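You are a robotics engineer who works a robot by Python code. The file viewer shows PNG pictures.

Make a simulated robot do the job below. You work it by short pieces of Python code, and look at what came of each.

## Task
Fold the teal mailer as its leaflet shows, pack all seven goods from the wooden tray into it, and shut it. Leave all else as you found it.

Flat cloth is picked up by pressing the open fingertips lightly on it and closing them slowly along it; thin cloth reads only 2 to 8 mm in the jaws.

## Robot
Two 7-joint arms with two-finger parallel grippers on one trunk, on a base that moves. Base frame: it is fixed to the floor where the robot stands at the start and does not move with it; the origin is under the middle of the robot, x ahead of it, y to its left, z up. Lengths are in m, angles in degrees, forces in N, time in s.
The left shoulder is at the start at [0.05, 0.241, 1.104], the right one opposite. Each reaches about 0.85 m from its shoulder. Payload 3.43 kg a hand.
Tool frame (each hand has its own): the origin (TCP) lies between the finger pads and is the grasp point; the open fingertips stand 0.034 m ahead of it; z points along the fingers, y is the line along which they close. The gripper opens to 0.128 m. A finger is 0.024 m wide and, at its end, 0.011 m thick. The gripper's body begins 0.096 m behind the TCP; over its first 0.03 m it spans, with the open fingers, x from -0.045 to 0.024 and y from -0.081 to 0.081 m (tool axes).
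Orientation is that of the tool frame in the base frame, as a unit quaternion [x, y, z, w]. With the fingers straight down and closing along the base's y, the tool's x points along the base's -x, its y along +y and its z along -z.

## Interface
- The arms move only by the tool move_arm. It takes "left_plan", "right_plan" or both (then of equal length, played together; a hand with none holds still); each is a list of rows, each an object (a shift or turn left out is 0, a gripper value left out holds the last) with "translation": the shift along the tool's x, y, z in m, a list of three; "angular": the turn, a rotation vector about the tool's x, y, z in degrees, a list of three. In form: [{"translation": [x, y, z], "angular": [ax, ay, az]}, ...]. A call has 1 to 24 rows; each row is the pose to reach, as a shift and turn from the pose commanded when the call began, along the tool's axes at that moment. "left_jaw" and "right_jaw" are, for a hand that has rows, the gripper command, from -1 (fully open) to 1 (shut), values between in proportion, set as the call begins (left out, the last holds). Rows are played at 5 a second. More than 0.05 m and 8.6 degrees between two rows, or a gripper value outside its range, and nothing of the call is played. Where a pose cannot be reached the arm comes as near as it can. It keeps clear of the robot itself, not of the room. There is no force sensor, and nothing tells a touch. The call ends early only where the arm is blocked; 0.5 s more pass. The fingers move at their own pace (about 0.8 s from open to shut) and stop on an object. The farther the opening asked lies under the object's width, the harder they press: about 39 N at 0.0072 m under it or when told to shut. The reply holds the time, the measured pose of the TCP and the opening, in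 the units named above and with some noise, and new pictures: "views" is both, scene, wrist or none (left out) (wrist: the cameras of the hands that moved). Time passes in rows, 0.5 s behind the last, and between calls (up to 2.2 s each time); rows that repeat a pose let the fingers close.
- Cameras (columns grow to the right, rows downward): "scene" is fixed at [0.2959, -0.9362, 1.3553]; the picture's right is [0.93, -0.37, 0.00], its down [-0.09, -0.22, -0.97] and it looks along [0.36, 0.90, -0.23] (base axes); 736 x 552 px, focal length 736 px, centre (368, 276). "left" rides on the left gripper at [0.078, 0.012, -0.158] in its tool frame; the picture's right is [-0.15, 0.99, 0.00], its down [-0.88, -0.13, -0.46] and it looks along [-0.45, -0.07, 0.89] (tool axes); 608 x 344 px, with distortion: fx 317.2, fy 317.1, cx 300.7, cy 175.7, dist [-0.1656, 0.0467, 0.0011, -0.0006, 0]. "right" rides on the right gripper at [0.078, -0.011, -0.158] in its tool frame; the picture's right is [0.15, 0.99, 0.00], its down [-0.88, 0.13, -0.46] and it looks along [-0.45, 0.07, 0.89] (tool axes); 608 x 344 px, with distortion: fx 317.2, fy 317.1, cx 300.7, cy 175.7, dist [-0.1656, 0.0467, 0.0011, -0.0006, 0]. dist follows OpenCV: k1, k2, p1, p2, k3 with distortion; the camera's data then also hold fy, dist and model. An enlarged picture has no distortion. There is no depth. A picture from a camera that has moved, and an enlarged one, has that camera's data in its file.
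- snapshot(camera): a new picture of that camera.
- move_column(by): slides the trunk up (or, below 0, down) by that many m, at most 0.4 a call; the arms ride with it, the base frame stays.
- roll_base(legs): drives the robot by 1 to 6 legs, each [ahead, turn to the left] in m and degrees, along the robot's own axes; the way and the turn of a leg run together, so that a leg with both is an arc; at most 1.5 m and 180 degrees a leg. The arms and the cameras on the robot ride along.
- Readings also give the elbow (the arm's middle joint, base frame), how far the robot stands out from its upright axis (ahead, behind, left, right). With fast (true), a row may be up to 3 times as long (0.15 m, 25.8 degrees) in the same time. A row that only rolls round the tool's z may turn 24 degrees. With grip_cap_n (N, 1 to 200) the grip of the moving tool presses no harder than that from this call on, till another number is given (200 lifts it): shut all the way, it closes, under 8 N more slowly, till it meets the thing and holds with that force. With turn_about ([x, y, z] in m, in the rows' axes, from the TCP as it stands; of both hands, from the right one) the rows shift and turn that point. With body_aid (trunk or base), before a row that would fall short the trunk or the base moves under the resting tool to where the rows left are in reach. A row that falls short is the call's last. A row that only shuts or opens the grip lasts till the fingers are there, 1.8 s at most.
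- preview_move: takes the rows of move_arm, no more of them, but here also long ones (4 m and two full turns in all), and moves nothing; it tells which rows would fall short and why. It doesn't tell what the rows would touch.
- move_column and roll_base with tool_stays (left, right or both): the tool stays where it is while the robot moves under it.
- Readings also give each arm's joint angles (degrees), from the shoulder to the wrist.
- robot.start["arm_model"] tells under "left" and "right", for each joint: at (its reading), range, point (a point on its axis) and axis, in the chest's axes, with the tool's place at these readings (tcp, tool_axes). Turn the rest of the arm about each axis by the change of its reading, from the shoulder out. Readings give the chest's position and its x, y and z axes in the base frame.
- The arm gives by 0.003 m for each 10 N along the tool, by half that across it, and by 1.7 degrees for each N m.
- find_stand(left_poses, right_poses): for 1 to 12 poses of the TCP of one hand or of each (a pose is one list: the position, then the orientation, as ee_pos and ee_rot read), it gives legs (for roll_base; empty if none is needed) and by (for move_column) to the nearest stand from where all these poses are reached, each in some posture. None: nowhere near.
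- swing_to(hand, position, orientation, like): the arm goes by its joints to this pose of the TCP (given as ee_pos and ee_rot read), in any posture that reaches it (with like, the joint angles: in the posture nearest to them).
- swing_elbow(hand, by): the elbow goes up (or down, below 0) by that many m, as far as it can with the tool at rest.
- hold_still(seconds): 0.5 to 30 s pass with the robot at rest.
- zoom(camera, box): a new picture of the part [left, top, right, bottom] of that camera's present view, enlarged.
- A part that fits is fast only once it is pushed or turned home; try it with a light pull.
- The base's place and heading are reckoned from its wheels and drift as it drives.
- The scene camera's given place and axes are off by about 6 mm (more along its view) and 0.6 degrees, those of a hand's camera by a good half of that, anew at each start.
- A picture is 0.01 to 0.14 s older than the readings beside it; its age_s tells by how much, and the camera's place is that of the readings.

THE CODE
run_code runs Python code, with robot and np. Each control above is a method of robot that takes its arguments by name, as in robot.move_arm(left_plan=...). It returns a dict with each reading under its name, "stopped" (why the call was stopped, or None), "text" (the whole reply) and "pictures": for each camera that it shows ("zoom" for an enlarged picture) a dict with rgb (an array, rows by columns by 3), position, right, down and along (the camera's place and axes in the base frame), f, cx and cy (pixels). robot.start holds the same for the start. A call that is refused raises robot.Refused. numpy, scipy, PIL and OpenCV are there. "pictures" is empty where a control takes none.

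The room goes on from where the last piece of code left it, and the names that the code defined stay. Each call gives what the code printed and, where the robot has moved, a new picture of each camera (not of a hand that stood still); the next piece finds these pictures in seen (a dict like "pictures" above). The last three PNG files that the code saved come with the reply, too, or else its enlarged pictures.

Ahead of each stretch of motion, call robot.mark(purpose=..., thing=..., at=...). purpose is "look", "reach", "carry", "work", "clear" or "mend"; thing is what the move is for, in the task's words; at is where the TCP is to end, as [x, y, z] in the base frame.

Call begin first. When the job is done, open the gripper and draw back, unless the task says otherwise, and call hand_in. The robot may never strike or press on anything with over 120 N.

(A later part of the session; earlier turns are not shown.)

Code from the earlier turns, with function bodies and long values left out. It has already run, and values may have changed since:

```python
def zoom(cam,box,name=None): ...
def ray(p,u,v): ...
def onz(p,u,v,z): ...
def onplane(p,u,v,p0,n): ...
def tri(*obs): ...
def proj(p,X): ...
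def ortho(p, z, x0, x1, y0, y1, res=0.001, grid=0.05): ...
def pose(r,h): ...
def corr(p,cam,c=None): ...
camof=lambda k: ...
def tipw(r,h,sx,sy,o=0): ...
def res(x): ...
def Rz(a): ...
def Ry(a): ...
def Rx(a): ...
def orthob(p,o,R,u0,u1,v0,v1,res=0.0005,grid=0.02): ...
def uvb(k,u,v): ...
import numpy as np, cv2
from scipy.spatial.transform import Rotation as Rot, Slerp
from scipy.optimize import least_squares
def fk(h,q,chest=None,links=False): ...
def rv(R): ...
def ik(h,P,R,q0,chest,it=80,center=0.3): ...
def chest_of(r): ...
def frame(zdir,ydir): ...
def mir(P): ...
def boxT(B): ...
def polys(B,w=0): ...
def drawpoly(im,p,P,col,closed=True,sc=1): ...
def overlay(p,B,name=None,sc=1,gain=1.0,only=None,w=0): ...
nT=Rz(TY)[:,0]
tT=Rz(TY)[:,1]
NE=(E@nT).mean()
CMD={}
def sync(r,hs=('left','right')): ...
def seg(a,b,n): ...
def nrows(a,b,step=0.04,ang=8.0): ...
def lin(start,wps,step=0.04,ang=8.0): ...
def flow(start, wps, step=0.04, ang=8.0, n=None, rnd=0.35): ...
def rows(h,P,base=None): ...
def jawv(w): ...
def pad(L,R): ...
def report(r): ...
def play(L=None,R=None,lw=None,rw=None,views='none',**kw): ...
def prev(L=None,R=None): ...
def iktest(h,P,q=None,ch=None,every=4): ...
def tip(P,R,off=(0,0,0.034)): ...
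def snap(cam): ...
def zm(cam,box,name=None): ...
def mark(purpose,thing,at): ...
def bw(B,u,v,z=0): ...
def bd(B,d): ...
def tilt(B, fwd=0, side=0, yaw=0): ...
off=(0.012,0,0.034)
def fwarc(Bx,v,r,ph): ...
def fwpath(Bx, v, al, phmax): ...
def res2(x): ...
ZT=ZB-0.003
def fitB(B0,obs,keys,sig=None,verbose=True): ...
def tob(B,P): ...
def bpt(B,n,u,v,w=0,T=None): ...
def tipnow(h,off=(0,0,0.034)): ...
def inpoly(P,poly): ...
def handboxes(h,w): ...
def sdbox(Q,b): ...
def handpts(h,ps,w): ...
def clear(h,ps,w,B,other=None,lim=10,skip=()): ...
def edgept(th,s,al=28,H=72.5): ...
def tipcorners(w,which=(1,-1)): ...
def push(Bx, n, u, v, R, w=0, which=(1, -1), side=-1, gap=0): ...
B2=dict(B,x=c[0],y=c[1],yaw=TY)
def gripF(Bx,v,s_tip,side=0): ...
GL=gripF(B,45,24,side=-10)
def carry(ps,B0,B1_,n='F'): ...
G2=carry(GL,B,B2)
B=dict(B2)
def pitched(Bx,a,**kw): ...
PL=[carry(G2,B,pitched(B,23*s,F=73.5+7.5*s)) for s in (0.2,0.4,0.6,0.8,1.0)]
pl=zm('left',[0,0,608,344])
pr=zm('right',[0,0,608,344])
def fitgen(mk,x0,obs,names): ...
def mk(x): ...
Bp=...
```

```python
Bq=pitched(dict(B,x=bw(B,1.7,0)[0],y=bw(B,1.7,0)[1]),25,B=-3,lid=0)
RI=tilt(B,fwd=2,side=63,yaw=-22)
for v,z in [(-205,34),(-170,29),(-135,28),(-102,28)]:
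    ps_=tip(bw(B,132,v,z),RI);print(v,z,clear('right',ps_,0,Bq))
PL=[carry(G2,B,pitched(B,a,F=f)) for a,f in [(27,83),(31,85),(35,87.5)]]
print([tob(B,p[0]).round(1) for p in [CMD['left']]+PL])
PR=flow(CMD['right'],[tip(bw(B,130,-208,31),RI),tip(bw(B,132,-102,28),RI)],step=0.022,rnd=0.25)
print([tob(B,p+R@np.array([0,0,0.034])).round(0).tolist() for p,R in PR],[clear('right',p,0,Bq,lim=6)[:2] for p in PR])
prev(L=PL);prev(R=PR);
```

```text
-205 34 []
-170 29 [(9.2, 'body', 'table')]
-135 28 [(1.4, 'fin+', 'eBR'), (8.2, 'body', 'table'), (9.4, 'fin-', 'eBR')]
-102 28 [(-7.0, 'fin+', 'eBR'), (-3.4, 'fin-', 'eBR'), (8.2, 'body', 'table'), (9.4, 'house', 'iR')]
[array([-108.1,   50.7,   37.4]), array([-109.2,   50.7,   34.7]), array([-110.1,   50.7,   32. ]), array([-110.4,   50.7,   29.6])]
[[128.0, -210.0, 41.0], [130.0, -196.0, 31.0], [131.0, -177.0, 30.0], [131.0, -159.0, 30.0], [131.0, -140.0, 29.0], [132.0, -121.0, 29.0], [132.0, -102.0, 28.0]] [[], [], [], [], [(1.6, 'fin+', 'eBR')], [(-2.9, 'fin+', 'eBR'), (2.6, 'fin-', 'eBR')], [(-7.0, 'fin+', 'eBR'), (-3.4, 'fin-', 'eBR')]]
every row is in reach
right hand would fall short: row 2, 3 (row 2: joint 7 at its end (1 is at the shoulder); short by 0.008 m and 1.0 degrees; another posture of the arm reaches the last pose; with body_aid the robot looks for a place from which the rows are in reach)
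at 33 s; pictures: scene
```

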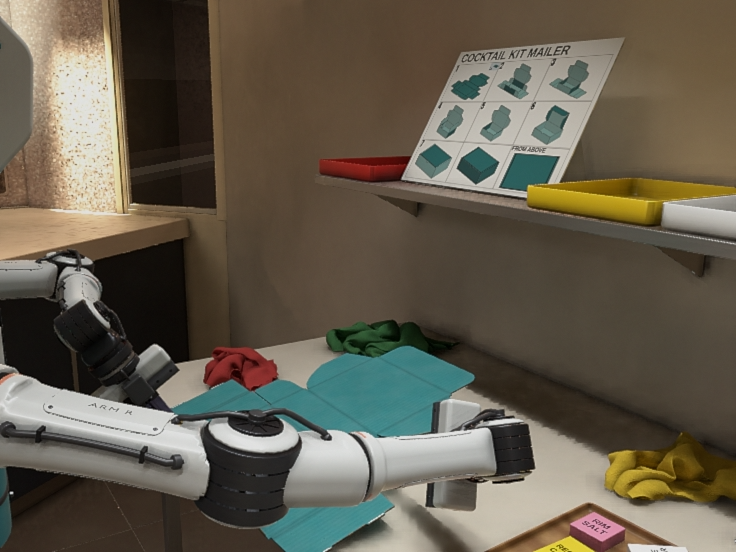

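```python
PL=[carry(G2,B,pitched(B,a,F=f)) for a,f in [(27,82.5),(31,84),(34,85.5)]]
mark('work','teal mailer',PL[-1][0])
r=play(L=PL)
pl=zm('left',[0,0,608,344]);pr=zm('right',[0,0,608,344])
overlay(pl,dict(Bq,F=80),'a.png',sc=1.4);overlay(pr,Bq,'b.png',sc=1.4);
PR=flow(CMD['right'],[tip(bw(B,126,-205,32),tilt(B,fwd=8,side=62,yaw=-25)),tip(bw(B,131,-102,28),tilt(B,fwd=3,side=63,yaw=-23))],step=0.022,rnd=0.25)
prev(R=PR);
```

```text
left pos [0.4093 0.1491 0.8353] err mm [-0.  -0.3  2.4] deg [-0.1 -0.4  0.3] w 0.0025 q [75.8, 35.7, -98.7, 139.5, 29.7, -88.1, 13.4]
right pos [ 0.6943 -0.0951  0.8777] err mm [-0.4 -0.6  0.4] deg [0.  0.  0.4] w 0.0001 q [75.8, 38.5, -83.9, 40.3, -31.2, 76.3, -166.8]
t 33.5 stopped None chest [0.0401, 0.0035, 1.1015]
every row is in reach
at 34 s; pictures: scene, left, a.png, b.png
```

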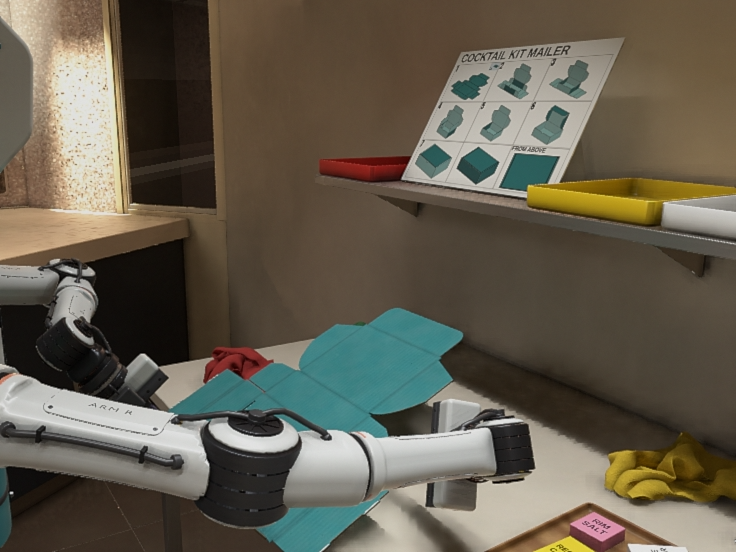

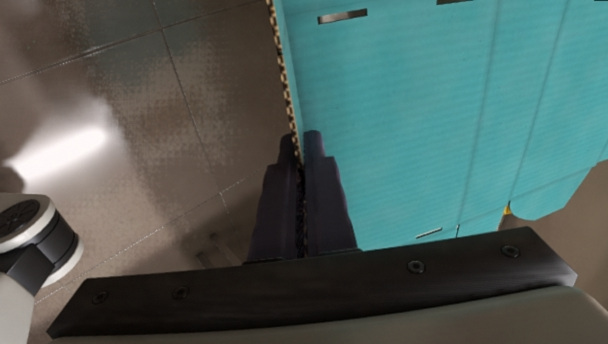

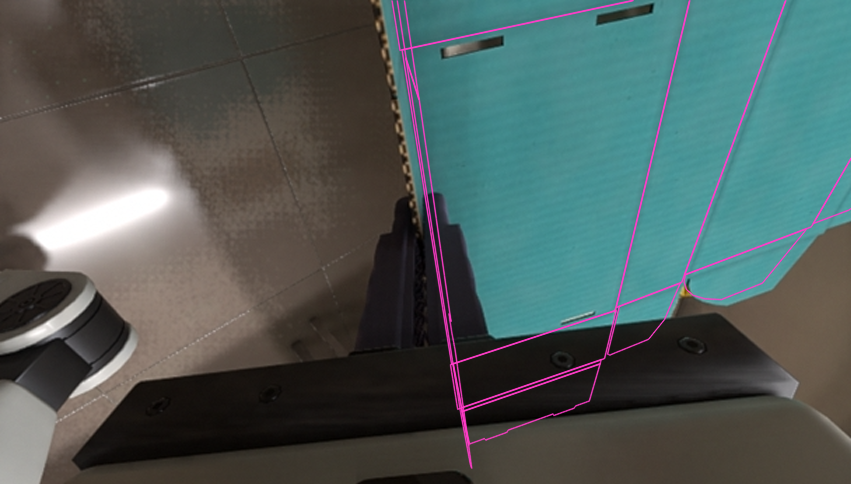

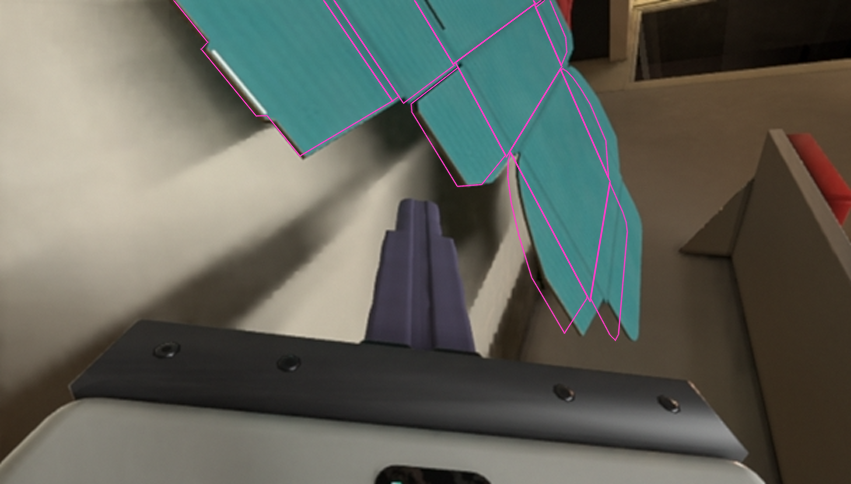

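```python
mark('reach','back wall of the teal mailer',PR[-1][0])
r=play(R=PR)
if not r['stopped']:
    PL=[carry(G2,B,pitched(B,a,F=f)) for a,f in [(28,82),(22,79),(17,76.5),(14,74.5)]]
    mark('work','teal mailer',PL[-1][0])
    r=play(L=PL)
    Bq=pitched(B,14,B=0,lid=0)
    pl=zm('left',[0,0,608,344]);pr=zm('right',[0,0,608,344])
    overlay(pl,dict(Bq,F=74),'a.png',sc=1.4);overlay(pr,Bq,'b.png',sc=1.4);
```

```text
left pos [0.4095 0.1492 0.8348] err mm [ 0.2 -0.2  1.9] deg [-0.2 -0.   0.1] w 0.0025 q [75.8, 35.8, -98.7, 139.4, 29.9, -87.9, 13.3]
right pos [0.6814 0.0181 0.8461] err mm [ 0.1  0.6 -0.8] deg [-0.1  0.   0.4] w 0.0001 q [73.6, 24.1, -83.3, 33.7, -33.1, 73.4, -164.2]
t 35.4 stopped None chest [0.0402, 0.0035, 1.1015]
left pos [0.4142 0.1493 0.8445] err mm [ 0.5 -0.9 -1.4] deg [-0.1  0.2 -0.1] w 0.0025 q [79.4, 37.2, -93.3, 135.1, 46.8, -83.3, 7.8]
right pos [0.6812 0.0169 0.8463] err mm [-0.1 -0.6 -0.6] deg [-0.1  0.3  0.3] w 0.0001 q [73.2, 23.6, -83.3, 32.7, -33.0, 73.8, -164.8]
t 36.5 stopped None chest [0.0408, 0.0036, 1.1061]
at 37 s; pictures: scene, right, left, a.png, b.png
```

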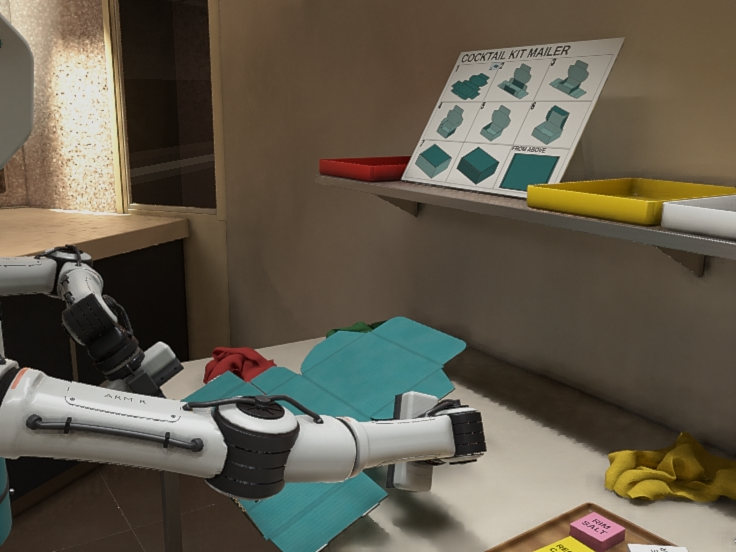

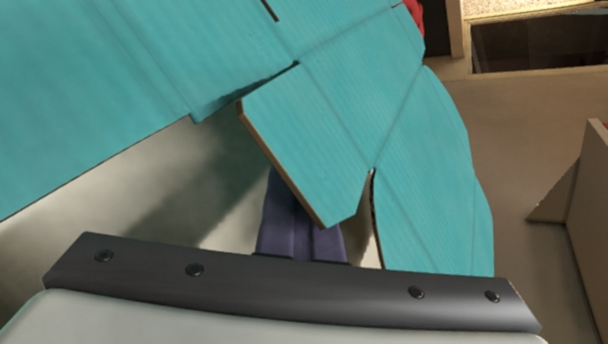

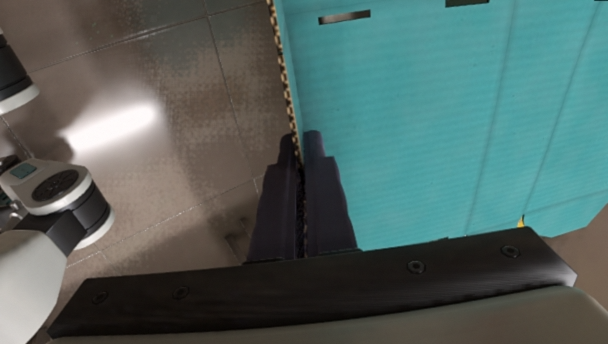

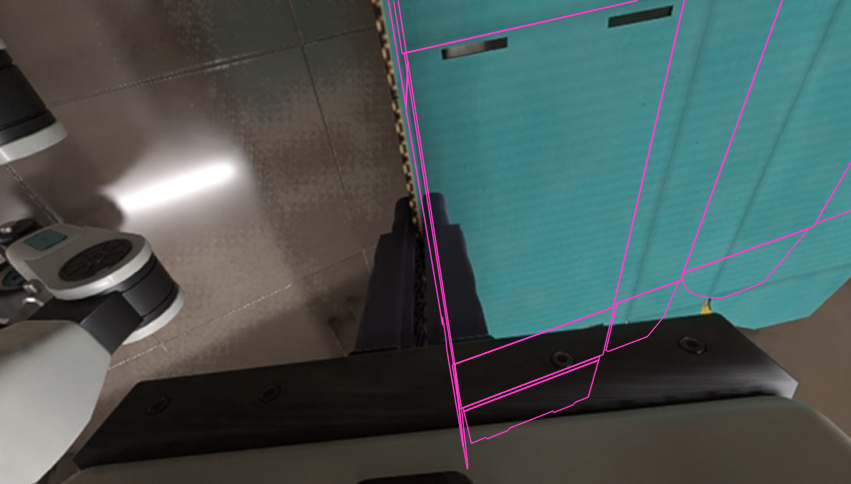

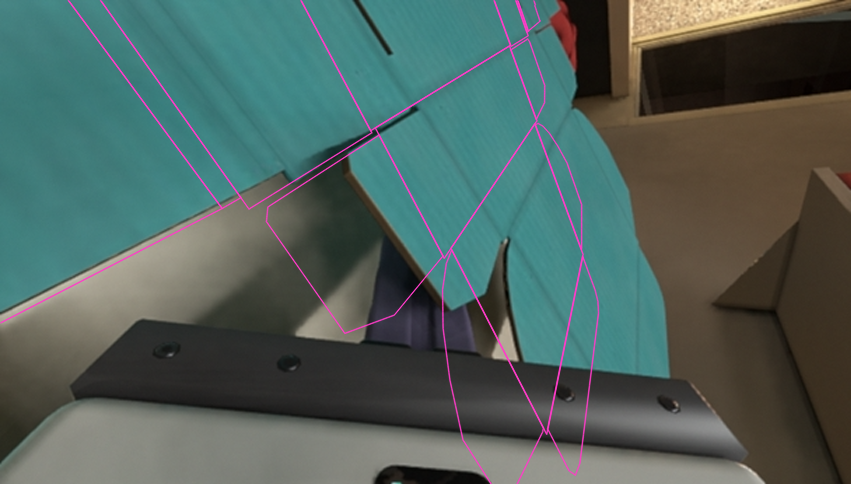

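```python
p,R=CMD['left']
up=(p-R[:,2]*0.065+[0,0,0.012],R)
mid=tip(bw(B,-60,95,105),tilt(B,fwd=12,side=-35,yaw=-90))
PL=[CMD['left']]*2+flow(CMD['left'],[up,mid],step=0.035)
Bq=pitched(B,23,F=74,B=0,lid=0)
print([clear('left',x,0.052,Bq,lim=8)[:2] for x in PL]);prev(L=PL)
mark('clear','front wall of the teal mailer',mid[0])
r=play(L=PL,lw=0.052)
pl=zm('left',[0,0,608,344],'a.png');pr=zm('right',[0,0,608,344],'b.png');ps=zm('scene',[150,300,490,552],'c.png')
```

```text
[[], [], [], [], [], [], [], []]
every row is in reach
left pos [0.4412 0.2199 0.9355] err mm [ 0.9 -0.4 -0.2] deg [-0.   0.1  0.1] w 0.0517 q [78.3, 62.2, -72.3, 120.6, 97.0, -63.2, -29.7]
right pos [0.6811 0.0171 0.8464] err mm [-0.2 -0.4 -0.5] deg [-0.  -0.   0.3] w 0.0001 q [73.2, 23.8, -83.3, 33.1, -33.1, 73.5, -164.7]
t 39.4 stopped None chest [0.0407, 0.0035, 1.1061]
at 39 s; pictures: scene, left, a.png, b.png, c.png
```

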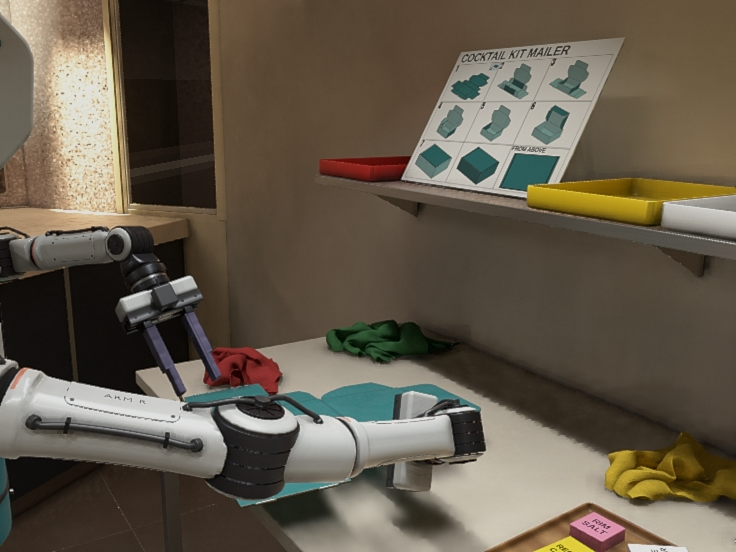

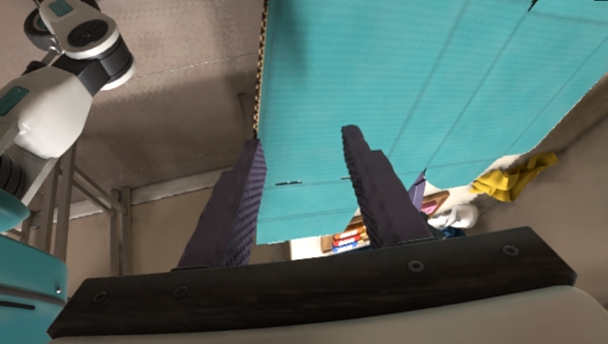

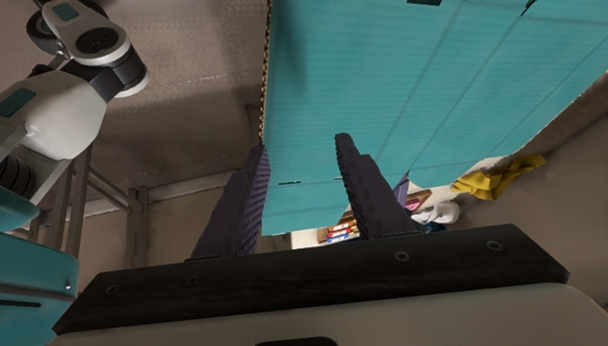

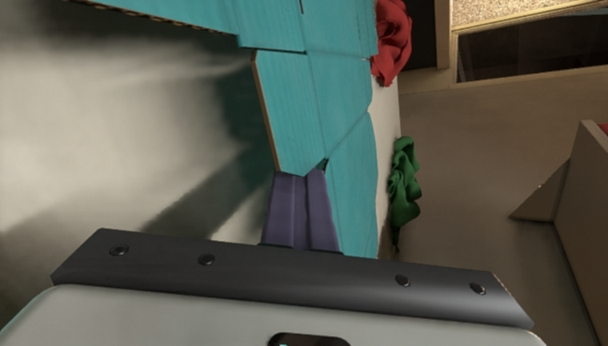

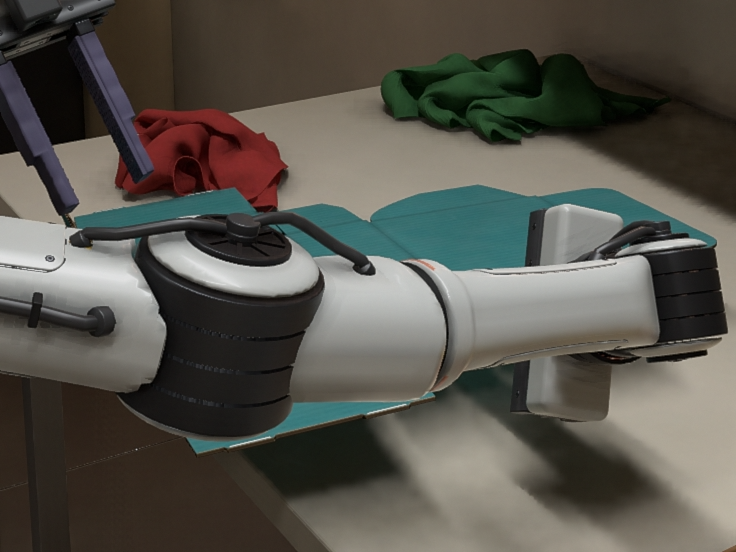

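```python
def mk6(x):
    c=bw(B,x[0],x[1],x[2]);return dict(B,x=c[0],y=c[1],z=c[2],R=Rz(B['yaw']+x[3])@Ry(-x[4])@Rx(x[5]),oL=x[6],eBR=x[7],B=x[8],F=74)
ob=[(ps,1,'iL',(73.5,272.5),(234,188)),(ps,1,'iL',(-73.5,272.5),(78,216)),(ps,1,'flL',(276,174),(478,185)),(ps,1,'iR',(-73.5,-272.5),(197,453)),(ps,1,'tuck',(368,-95),(715,240)),
(pl,1,'iR',(-73.5,-272.5),(261,235)),(pl,1,'base',(-58,-116),(278,184)),(pl,1,'base',(-25.5,-116),(301,182)),(pl,1,'B',(152,-119.5),(408,173)),(pl,1,'base',(58,116),(441,3)),
(pr,1,'eBR',(86.5,-193.5),(254,55)),(pr,1,'eBR',(134,-193.5),(276,168)),(pr,1,'B',(152,-117),(327,158)),(pr,1,'base',(80,-121),(306,53))]
Bq=fitgen(mk6,[0,0,30,0,5,-10,3,10,0],ob,'du dv dz dyaw pitch roll oL eBR B'.split())
overlay(ps,Bq,'a.png',sc=1.3);overlay(pl,Bq,'b.png',sc=1.4);overlay(pr,Bq,'c.png',sc=1.4)
for n,u,v in [('base',-79,123),('base',79,123),('base',79,-123),('base',-79,-123),('B',135,-100),('iL',73,272),('iL',-73,272),('flL',276,174),('F',-152,100)]: print(n,u,v,tob(B,bpt(Bq,n,u,v)).round(0))
print(clear('left',CMD['left'],0.052,Bq,lim=30),clear('right',CMD['right'],0,Bq,lim=15))
```

```text
{'du': np.float64(2.9), 'dv': np.float64(36.9), 'dz': np.float64(33.4), 'dyaw': np.float64(-11.0), 'pitch': np.float64(3.1), 'roll': np.float64(-7.7), 'oL': np.float64(2.5), 'eBR': np.float64(0.0), 'B': np.float64(-2.1)} [2.4, -1.2, -2.7, 1.3, 1.6, -1.6, -0.2, -1.9, 1.0, -0.1, 2.4, 0.7, 1.1, -1.7, 0.3, -1.8, -2.7, -3.2, -1.2, 1.9, -0.2, 1.1, 0.6, 0.4, -0.6, -1.4, 1.5, -3.5]
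base -79 123 [-50. 171.  13.]
base 79 123 [104. 141.  21.]
base 79 -123 [ 56. -97.  54.]
base -79 -123 [-98. -67.  45.]
B 135 -100 [115. -86.  52.]
iL 73 272 [127. 287.   8.]
iL -73 272 [-15. 314.  -0.]
flL 276 174 [306. 152.  18.]
F -152 100 [-75. 162.  82.]
[(1.4, 'tip-', 'F')] [(-3.4, 'fin+', 'flR'), (-1.0, 'fin+', 'eBR'), (-1.0, 'tip+', 'eBR'), (1.1, 'fin-', 'eBR'), (3.2, 'tip+', 'flR'), (3.9, 'tip+', 'B'), (8.1, 'body', 'table'), (8.2, 'tip+', 'lid')]
at 39 s; pictures: a.png, b.png, c.png
```

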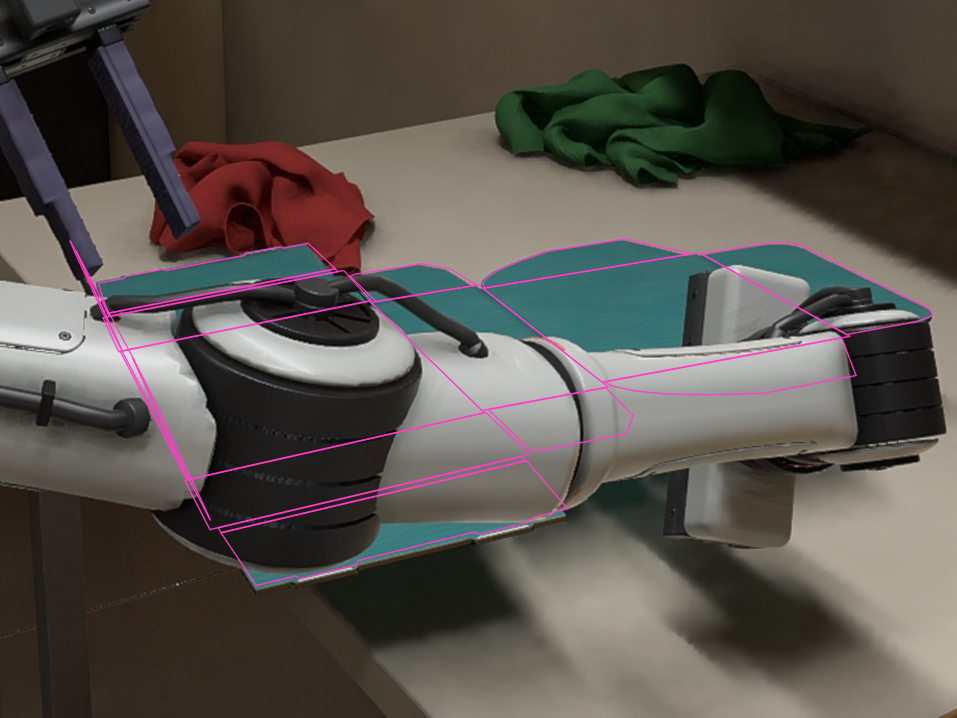

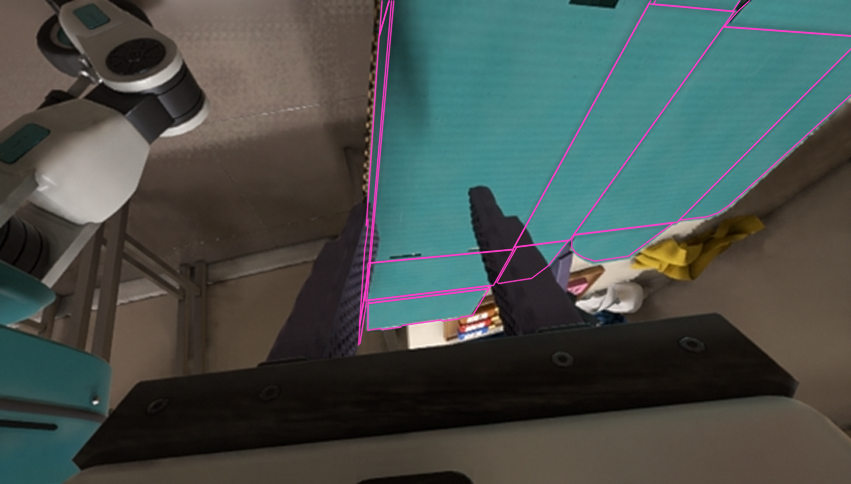

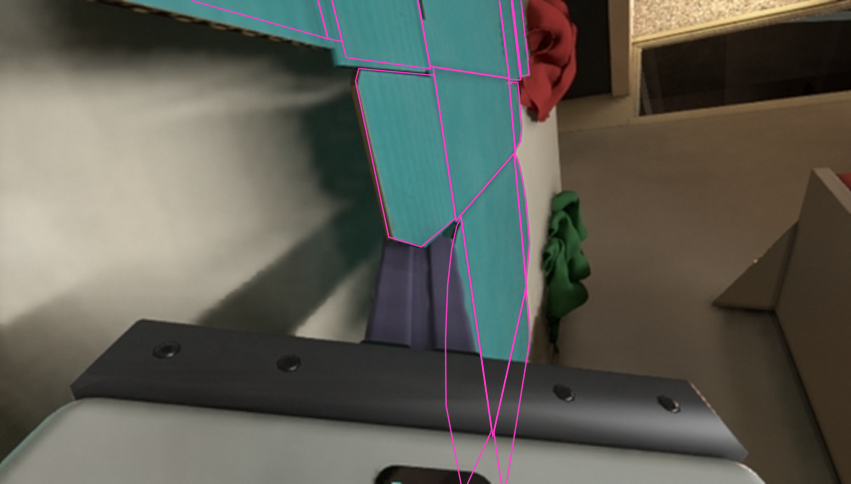

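```python
nt=lambda P:np.array([P@nT,P@tT,P[2]]).round(3)
for px in [(117,185),(130,196),(180,196),(280,205),(288,175)]: print(px,nt(onz(ps,*px,ZT+0.005)))
print('top',[nt(onz(ps,150,110,ZT+h)) for h in (0.03,0.05,0.07)],nt(tri((ps,185,158),(pr,388,38))[0]))
P0=bpt(Bq,'base',-24,99);yawq=B['yaw']-11.0
c=P0-Rz(yawq)@np.array([-0.024,0.099,0]);B3=dict(B,x=c[0],y=c[1],yaw=yawq,F=74)
RHL=tilt(B3,side=-53,yaw=-90)
HLa=tip(bw(B3,-24,99,32),RHL,off);HLb=tip(bw(B3,-24,99,-8),RHL,off)
p,R=CMD['left']
PL=flow(CMD['left'],[(p+[0,0,0.012]+bd(B3,[0.03,0.005,0]),Rz(-4)@R),tip(bw(B3,-20,101,62),tilt(B3,side=-50,yaw=-90),off),HLa],step=0.02)
for x in PL: print(clear('left',x,0.066,Bq,lim=14)[:3])
print({k:nt(P[P[:,2].argmin()]) for k,P in handpts('left',HLb,0.066).items() if k in('cam','body','wrist')});prev(L=PL+[HLb]);
```

```text
(117, 185) [0.584 0.379 0.806]
(130, 196) [0.584 0.346 0.806]
(180, 196) [0.622 0.322 0.806]
(280, 205) [0.69  0.253 0.806]
(288, 175) [0.729 0.317 0.806]
top [array([0.664, 0.497, 0.83 ]), array([0.642, 0.441, 0.85 ]), array([0.621, 0.384, 0.87 ])] [0.659 0.396 0.813]
[(6.8, 'tip-', 'F')]
[]
[]
[]
[]
[]
[(10.6, 'tip+', 'base')]
{'body': array([0.483, 0.277, 0.864]), 'wrist': array([0.534, 0.366, 0.908]), 'cam': array([0.575, 0.351, 0.834])}
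every row is in reach
at 39 s; pictures: scene
```

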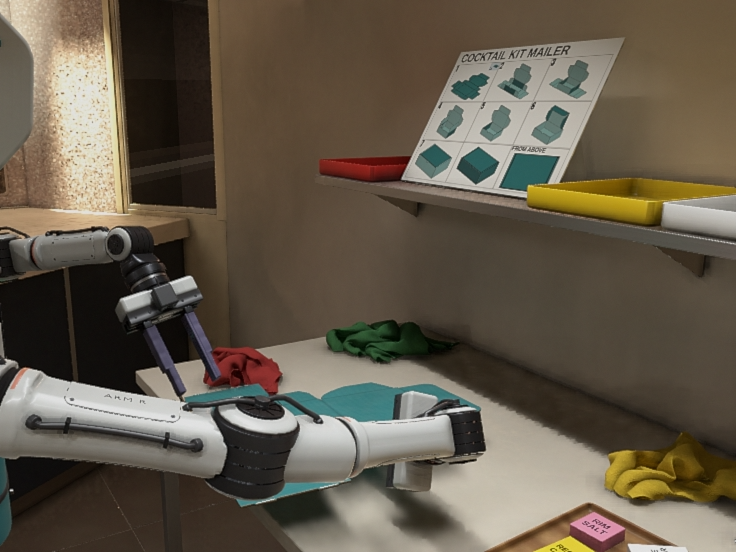

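```python
RHL=Rz(6)@tilt(B3,side=-53,yaw=-90)
HLa=tip(bw(B3,-24,97,32),RHL,off);HLb=tip(bw(B3,-24,97,-8),RHL,off)
PL=flow(CMD['left'],[(p+[0,0,0.012]+bd(B3,[0.03,0.005,0]),Rz(-2)@R),tip(bw(B3,-20,100,62),Rz(4)@tilt(B3,side=-50,yaw=-90),off),HLa],step=0.025)+seg(HLa,HLb,5)
mark('work','teal mailer',HLb[0])
r=play(L=PL,lw=0.066)
Bx=dict(B3,B=30)
pl=zm('left',[0,0,608,344]);pr=zm('right',[0,0,608,344]);ps=zm('scene',[150,300,490,552])
overlay(ps,Bx,'a.png',sc=1.3);overlay(pl,Bx,'b.png',sc=1.4);overlay(pr,Bx,'c.png',sc=1.4);
```

```text
left pos [0.5017 0.274  0.8362] err mm [ 3.5  0.3 10.7] deg [-1.  -1.   0.1] w 0.0656 q [60.6, 50.6, -67.8, 77.0, 126.3, -71.1, -83.7]
right pos [0.6811 0.0178 0.8444] err mm [-0.2  0.3 -2.5] deg [-0.3 -0.1  0.2] w 0.0001 q [73.3, 23.9, -83.4, 33.4, -33.2, 73.2, -164.5]
t 42.1 stopped None chest [0.0387, 0.0024, 1.104]
at 42 s; pictures: scene, left, a.png, b.png, c.png
```

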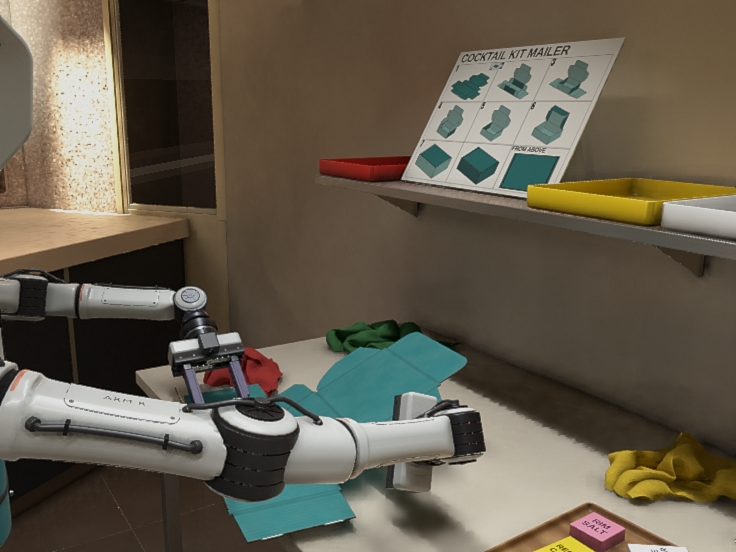

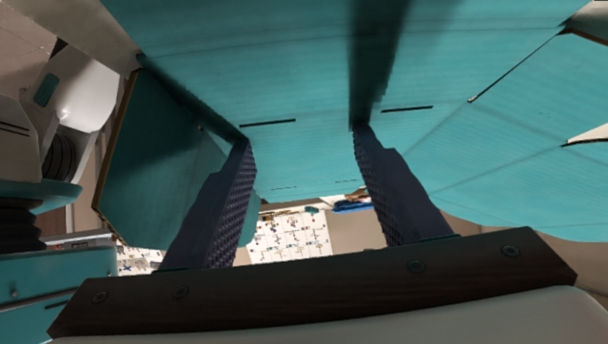

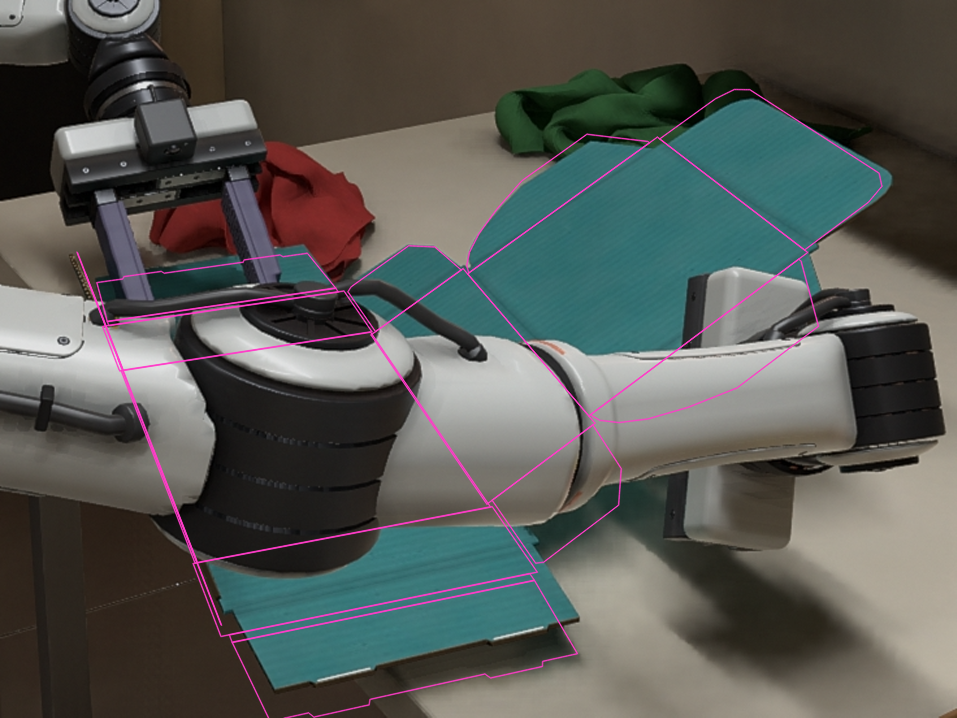

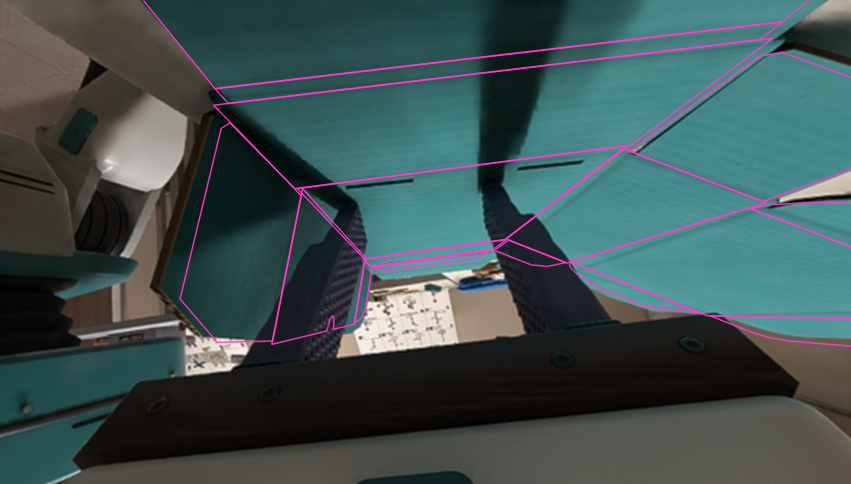

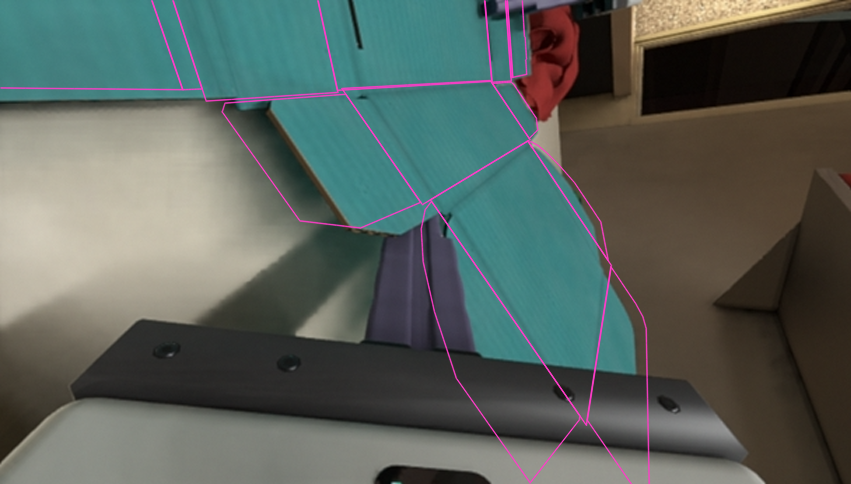

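```python
def mk7(x):
    b=dict(B3,yaw=B3['yaw']+x[2]);c=bw(B3,x[0],x[1]);b.update(x=c[0],y=c[1])
    piv=bw(b,0,123,-3);M=Rz(b['yaw'])@Rx(x[3])@Rz(-b['yaw']);c=M@(bw(b,0,0,0)-piv)+piv
    return dict(b,x=c[0],y=c[1],z=c[2],R=M@Rz(b['yaw']),oL=-x[3],B=x[4],lid=x[5],eBR=x[6],oR=x[7],F=74,flat=b)
ob=[(ps,1.3,'iL',(73.5,272.5),(304,245)),(ps,1.3,'flL',(276,174),(590,141)),(ps,1.3,'iR',(-73.5,-272.5),(275,688)),(ps,1.3,'iR',(73.5,-272.5),(578,620)),(ps,1.3,'lid',(305.5,-110),(818,246)),(ps,1.3,'B',(152,119.5),(465,266)),
(pl,1.4,'base',(-58,116),(347,187)),(pl,1.4,'base',(-25.5,116),(413,181)),(pl,1.4,'base',(25.5,116),(518,168)),(pl,1.4,'base',(58,116),(583,162)),(pl,1.4,'B',(152,117),(766,204)),
(pr,1.4,'eBR',(86.5,-193.5),(272,110)),(pr,1.4,'eBR',(134,-193.5),(351,225)),(pr,1.4,'B',(152,-117),(449,214)),(pr,1.4,'base',(58,-116),(360,48))]
Bq=fitgen(mk7,[0,0,0,-2,28,0,5,0],ob,'du dv dyaw roll B lid eBR oR'.split())
B4=Bq['flat']
print('pusher',tob(B4,CMD['right'][0]+CMD['right'][1]@np.array([0,0,0.034])),'holder',[tob(B4,pose(r,'left')[0]+pose(r,'left')[1]@np.array([0.012,s*0.038,0.034])) for s in (1,-1)])
print(clear('right',pose(r,'right'),0,Bq))
print('edge at u',[round((NE-bw(B4,0,v)@nT)*1e3) for v in (-270,-120,0,120,270)])
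for a in (100,110,120,128,134): print(a,[c for c in clear('left',pose(r,'left'),0.066,dict(B4,B=a,lid=3),skip=('base','oL'),lim=14) if c[2]!='table'])
```

```text
{'du': np.float64(2.4), 'dv': np.float64(-0.2), 'dyaw': np.float64(0.5), 'roll': np.float64(-2.9), 'B': np.float64(29.8), 'lid': np.float64(-4.3), 'eBR': np.float64(4.1), 'oR': np.float64(-1.8)} [1.8, 5.4, 0.2, 3.2, 2.1, -0.2, 3.8, 0.0, -1.7, -1.8, -1.2, 0.1, 0.9, 0.4, 1.0, -1.0, -0.4, -1.4, -0.8, -2.9, 2.3, -1.6, -2.3, -1.2, -0.2, -1.3, -0.3, -3.7, -0.9, -1.3]
pusher [ 147.9154 -111.77     28.    ] holder [array([ 16.3697, 100.755 ,   3.6433]), array([-59.2645,  93.4011,   2.4663])]
[(-3.4, 'fin+', 'flR'), (0.0, 'tip+', 'eBR'), (0.5, 'tip+', 'B'), (1.3, 'fin+', 'eBR'), (1.7, 'tip+', 'flR'), (1.8, 'fin-', 'eBR'), (2.7, 'tip-', 'eBR'), (5.1, 'tip+', 'lid')]
edge at u [-11, -39, -60, -82, -109]
100 [(6.2, 'body', 'flL'), (9.7, 'fin-', 'F'), (9.7, 'fin-', 'eFL'), (12.9, 'tip-', 'F')]
110 [(0.9, 'body', 'flL'), (9.7, 'fin-', 'F'), (9.7, 'fin-', 'eFL'), (12.9, 'tip-', 'F')]
120 [(-2.1, 'body', 'flL'), (9.7, 'fin-', 'F'), (9.7, 'fin-', 'eFL'), (11.8, 'house', 'flL'), (12.7, 'fin+', 'flL'), (12.9, 'tip-', 'F')]
128 [(-4.0, 'body', 'flL'), (3.9, 'fin+', 'flL'), (9.5, 'fin+', 'eBL'), (9.7, 'fin-', 'F'), (9.7, 'fin-', 'eFL'), (10.1, 'house', 'flL')]
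134 [(-6.0, 'body', 'flL'), (-1.8, 'fin+', 'flL'), (3.2, 'fin+', 'eBL'), (3.4, 'fin+', 'B'), (8.1, 'fin+', 'lid'), (9.7, 'fin-', 'F')]
at 42 s; pictures: none, as the robot has not moved
```

```python
Rs=CMD['right'][1];Re=tilt(B4,fwd=-2,side=63,yaw=-24)
def rmix(a,b,s): return Rot.from_rotvec(rv(b@a.T)*np.clip(s,0,1)).as_matrix()@a
spec=[(44,68,-110),(54,65,-108),(64,62,-105),(73,59,-103),(82,57,-102),(91,55,-101),(102,54,-100),(113,53,-100),(123,53,-100),(129,53,-100),(133,53,-100)]
BW=[push(dict(B4,B=a),'B',79.5+rr,v,rmix(Rs,Re,(a-35)/45)) for a,rr,v in spec]
for (a,rr,v),f in zip(spec,BW): print(a,tob(B4,f[0]+f[1]@np.array([0,0,0.034])).round(0),clear('right',f,0,dict(B4,B=a),lim=6)[:4])
PR=lin(CMD['right'],[f+(1,) for f in BW[:6]]);prev(R=PR)
mark('work','back wall of the teal mailer',BW[-1][0])
r=play(R=PR)
Bx=dict(B4,B=91)
pl=zm('left',[0,0,608,344]);pr=zm('right',[0,0,608,344]);ps=zm('scene',[150,230,490,552])
overlay(ps,Bx,'a.png',sc=1.3);overlay(pl,Bx,'b.png',sc=1.4);overlay(pr,Bx,'c.png',sc=1.4);
```

```text
44 [ 139. -109.   34.] [(-8.8, 'fin+', 'flR'), (-5.4, 'tip+', 'flR'), (-2.6, 'fin-', 'eBR'), (-1.9, 'tip-', 'eBR')]
54 [ 129. -107.   42.] [(-8.4, 'fin+', 'flR'), (-5.0, 'tip+', 'flR'), (-4.1, 'fin-', 'eBR'), (-3.0, 'tip-', 'eBR')]
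64 [ 118. -104.   48.] [(-7.4, 'fin+', 'flR'), (-5.7, 'fin-', 'eBR'), (-4.0, 'tip+', 'flR'), (-3.9, 'tip-', 'eBR')]
73 [ 110. -102.   50.] [(-4.5, 'fin-', 'eBR'), (-2.1, 'fin+', 'flR'), (-2.0, 'tip-', 'eBR'), (-1.3, 'tip-', 'B')]
82 [ 103. -101.   52.] [(-2.7, 'fin-', 'eBR'), (-0.6, 'tip-', 'eBR'), (-0.5, 'tip-', 'B'), (2.4, 'tip+', 'B')]
91 [  95. -100.   54.] [(-0.6, 'fin-', 'eBR'), (0.0, 'tip-', 'B'), (0.6, 'tip-', 'eBR'), (4.4, 'tip+', 'B')]
102 [ 85. -99.  55.] [(0.5, 'tip-', 'B'), (0.9, 'fin-', 'eBR'), (2.1, 'tip-', 'eBR')]
113 [  74. -100.   54.] [(0.0, 'tip-', 'B'), (2.4, 'fin-', 'eBR'), (3.5, 'tip-', 'eBR')]
123 [  64. -100.   52.] [(1.0, 'tip-', 'B'), (4.3, 'fin-', 'eBR'), (4.5, 'tip-', 'eBR')]
129 [  58. -100.   49.] [(0.1, 'tip-', 'B'), (4.8, 'fin-', 'eBR'), (5.1, 'tip-', 'eBR')]
133 [  54. -100.   48.] [(0.1, 'tip-', 'B'), (5.3, 'fin-', 'eBR'), (5.4, 'tip-', 'eBR')]
every row is in reach
left pos [0.5007 0.273  0.8349] err mm [ 2.5 -0.7  9.4] deg [-1.  -0.4 -0. ] w 0.0656 q [60.6, 50.5, -67.9, 76.8, 126.4, -71.5, -83.4]
right pos [0.6258 0.025  0.8719] err mm [ 0.2 -2.7 -0.5] deg [ 0.1 -0.3 -0.1] w 0.0001 q [74.9, 41.7, -88.2, 71.5, -33.9, 50.6, -147.6]
t 43.9 stopped None chest [0.0388, 0.0022, 1.1039]
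at 44 s; pictures: scene, right, a.png, b.png, c.png
```

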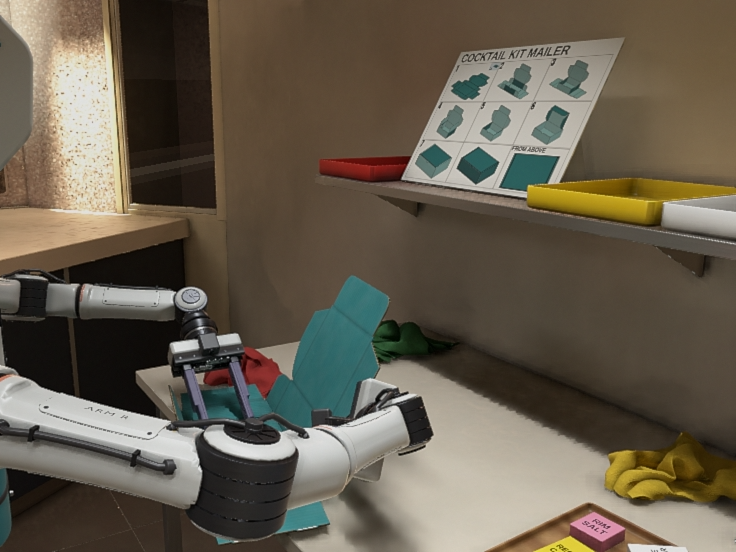

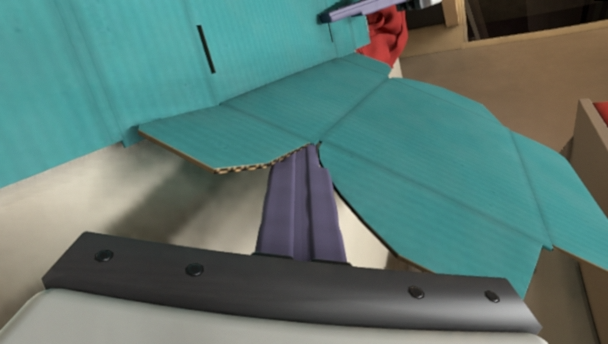

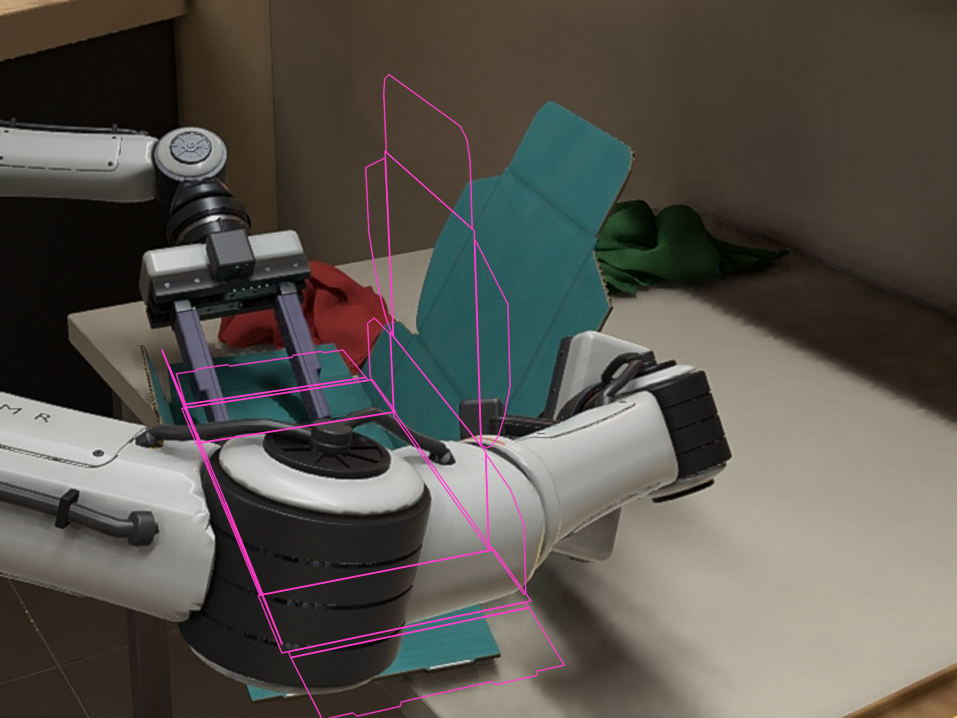

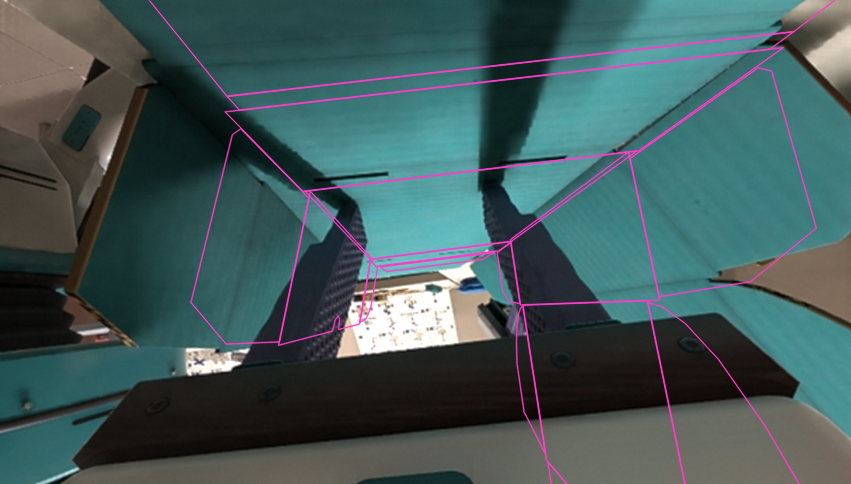

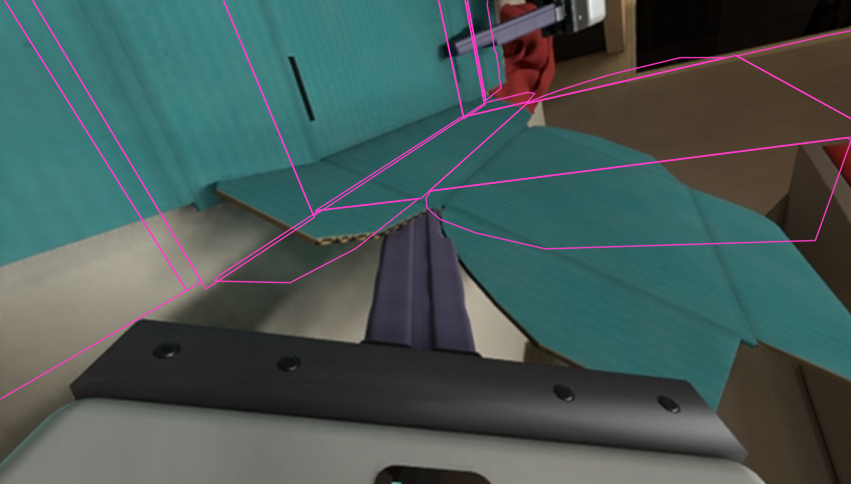

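```python
B3=dict(B4)
ob=[(ps,1.3,'iR',(-73.5,-272.5),(252,699)),(ps,1.3,'iR',(73.5,-272.5),(499,655)),(ps,1.3,'iL',(73.5,272.5),(336,345)),(ps,1.3,'flR',(276,-174),(609,305)),(ps,1.3,'flL',(276,174),(470,182)),
(pl,1.4,'base',(-58,116),(316,180)),(pl,1.4,'base',(-25.5,116),(388,174)),(pl,1.4,'base',(25.5,116),(500,163)),(pl,1.4,'base',(58,116),(566,157)),(pl,1.4,'B',(152,117),(712,280)),(pl,1.4,'eFL',(-134,193.5),(70,292)),
(pr,1.4,'eBR',(86.5,-193.5),(220,188)),(pr,1.4,'eBR',(134,-193.5),(316,240)),(pr,1.4,'B',(152,-117),(443,208)),(pr,1.4,'base',(58,-116),(312,120)),(pr,1.4,'base',(25.5,-116),(291,57)),(pr,1.4,'lid',(305.5,-110),(757,344))]
Bq=fitgen(mk7,[-15,0,-5,-1,60,0,5,0],ob,'du dv dyaw roll B lid eBR oR'.split())
B4=Bq['flat'];print(B4['yaw'])
print('pusher',tob(B4,CMD['right'][0]+CMD['right'][1]@np.array([0,0,0.034])),'holder',[tob(B4,pose(r,'left')[0]+pose(r,'left')[1]@np.array([0.012,s*0.038,0.034])) for s in (1,-1)])
print(clear('right',pose(r,'right'),0,Bq))
print('edge at u',[round((NE-bw(B4,0,v)@nT)*1e3) for v in (-270,-120,0,120,270)])
overlay(ps,Bq,'a.png',sc=1.3);overlay(pl,Bq,'b.png',sc=1.4);zm('right',[230,110,400,210],'c.png');
```

```text
{'du': np.float64(-20.3), 'dv': np.float64(13.2), 'dyaw': np.float64(-3.3), 'roll': np.float64(-2.4), 'B': np.float64(61.6), 'lid': np.float64(-2.7), 'eBR': np.float64(6.6), 'oR': np.float64(-2.6)} [-0.5, 0.7, 1.2, -0.7, -1.1, 1.7, -1.8, -1.1, -0.9, 2.7, 0.2, 1.4, 0.6, 0.8, -0.5, 0.8, 0.1, 0.5, 0.8, -2.5, 5.3, -0.1, -0.1, 0.9, 1.5, -0.9, -2.1, -2.2, 1.2, -0.2, 0.9, -1.1, -3.8, -2.9]
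-2.4063819198978935
pusher [ 121.6399 -106.8537   53.5097] holder [array([30.293 , 88.4078,  1.9222]), array([-44.8204,  76.8408,   1.5061])]
[(-3.0, 'fin+', 'flR'), (0.0, 'tip+', 'flR'), (0.9, 'tip+', 'B'), (1.1, 'tip+', 'eBR'), (1.7, 'tip-', 'eBR'), (1.8, 'fin-', 'eBR'), (2.0, 'tip-', 'B'), (2.3, 'fin+', 'eBR')]
edge at u [22, -14, -43, -71, -107]
at 44 s; pictures: a.png, b.png, c.png
```

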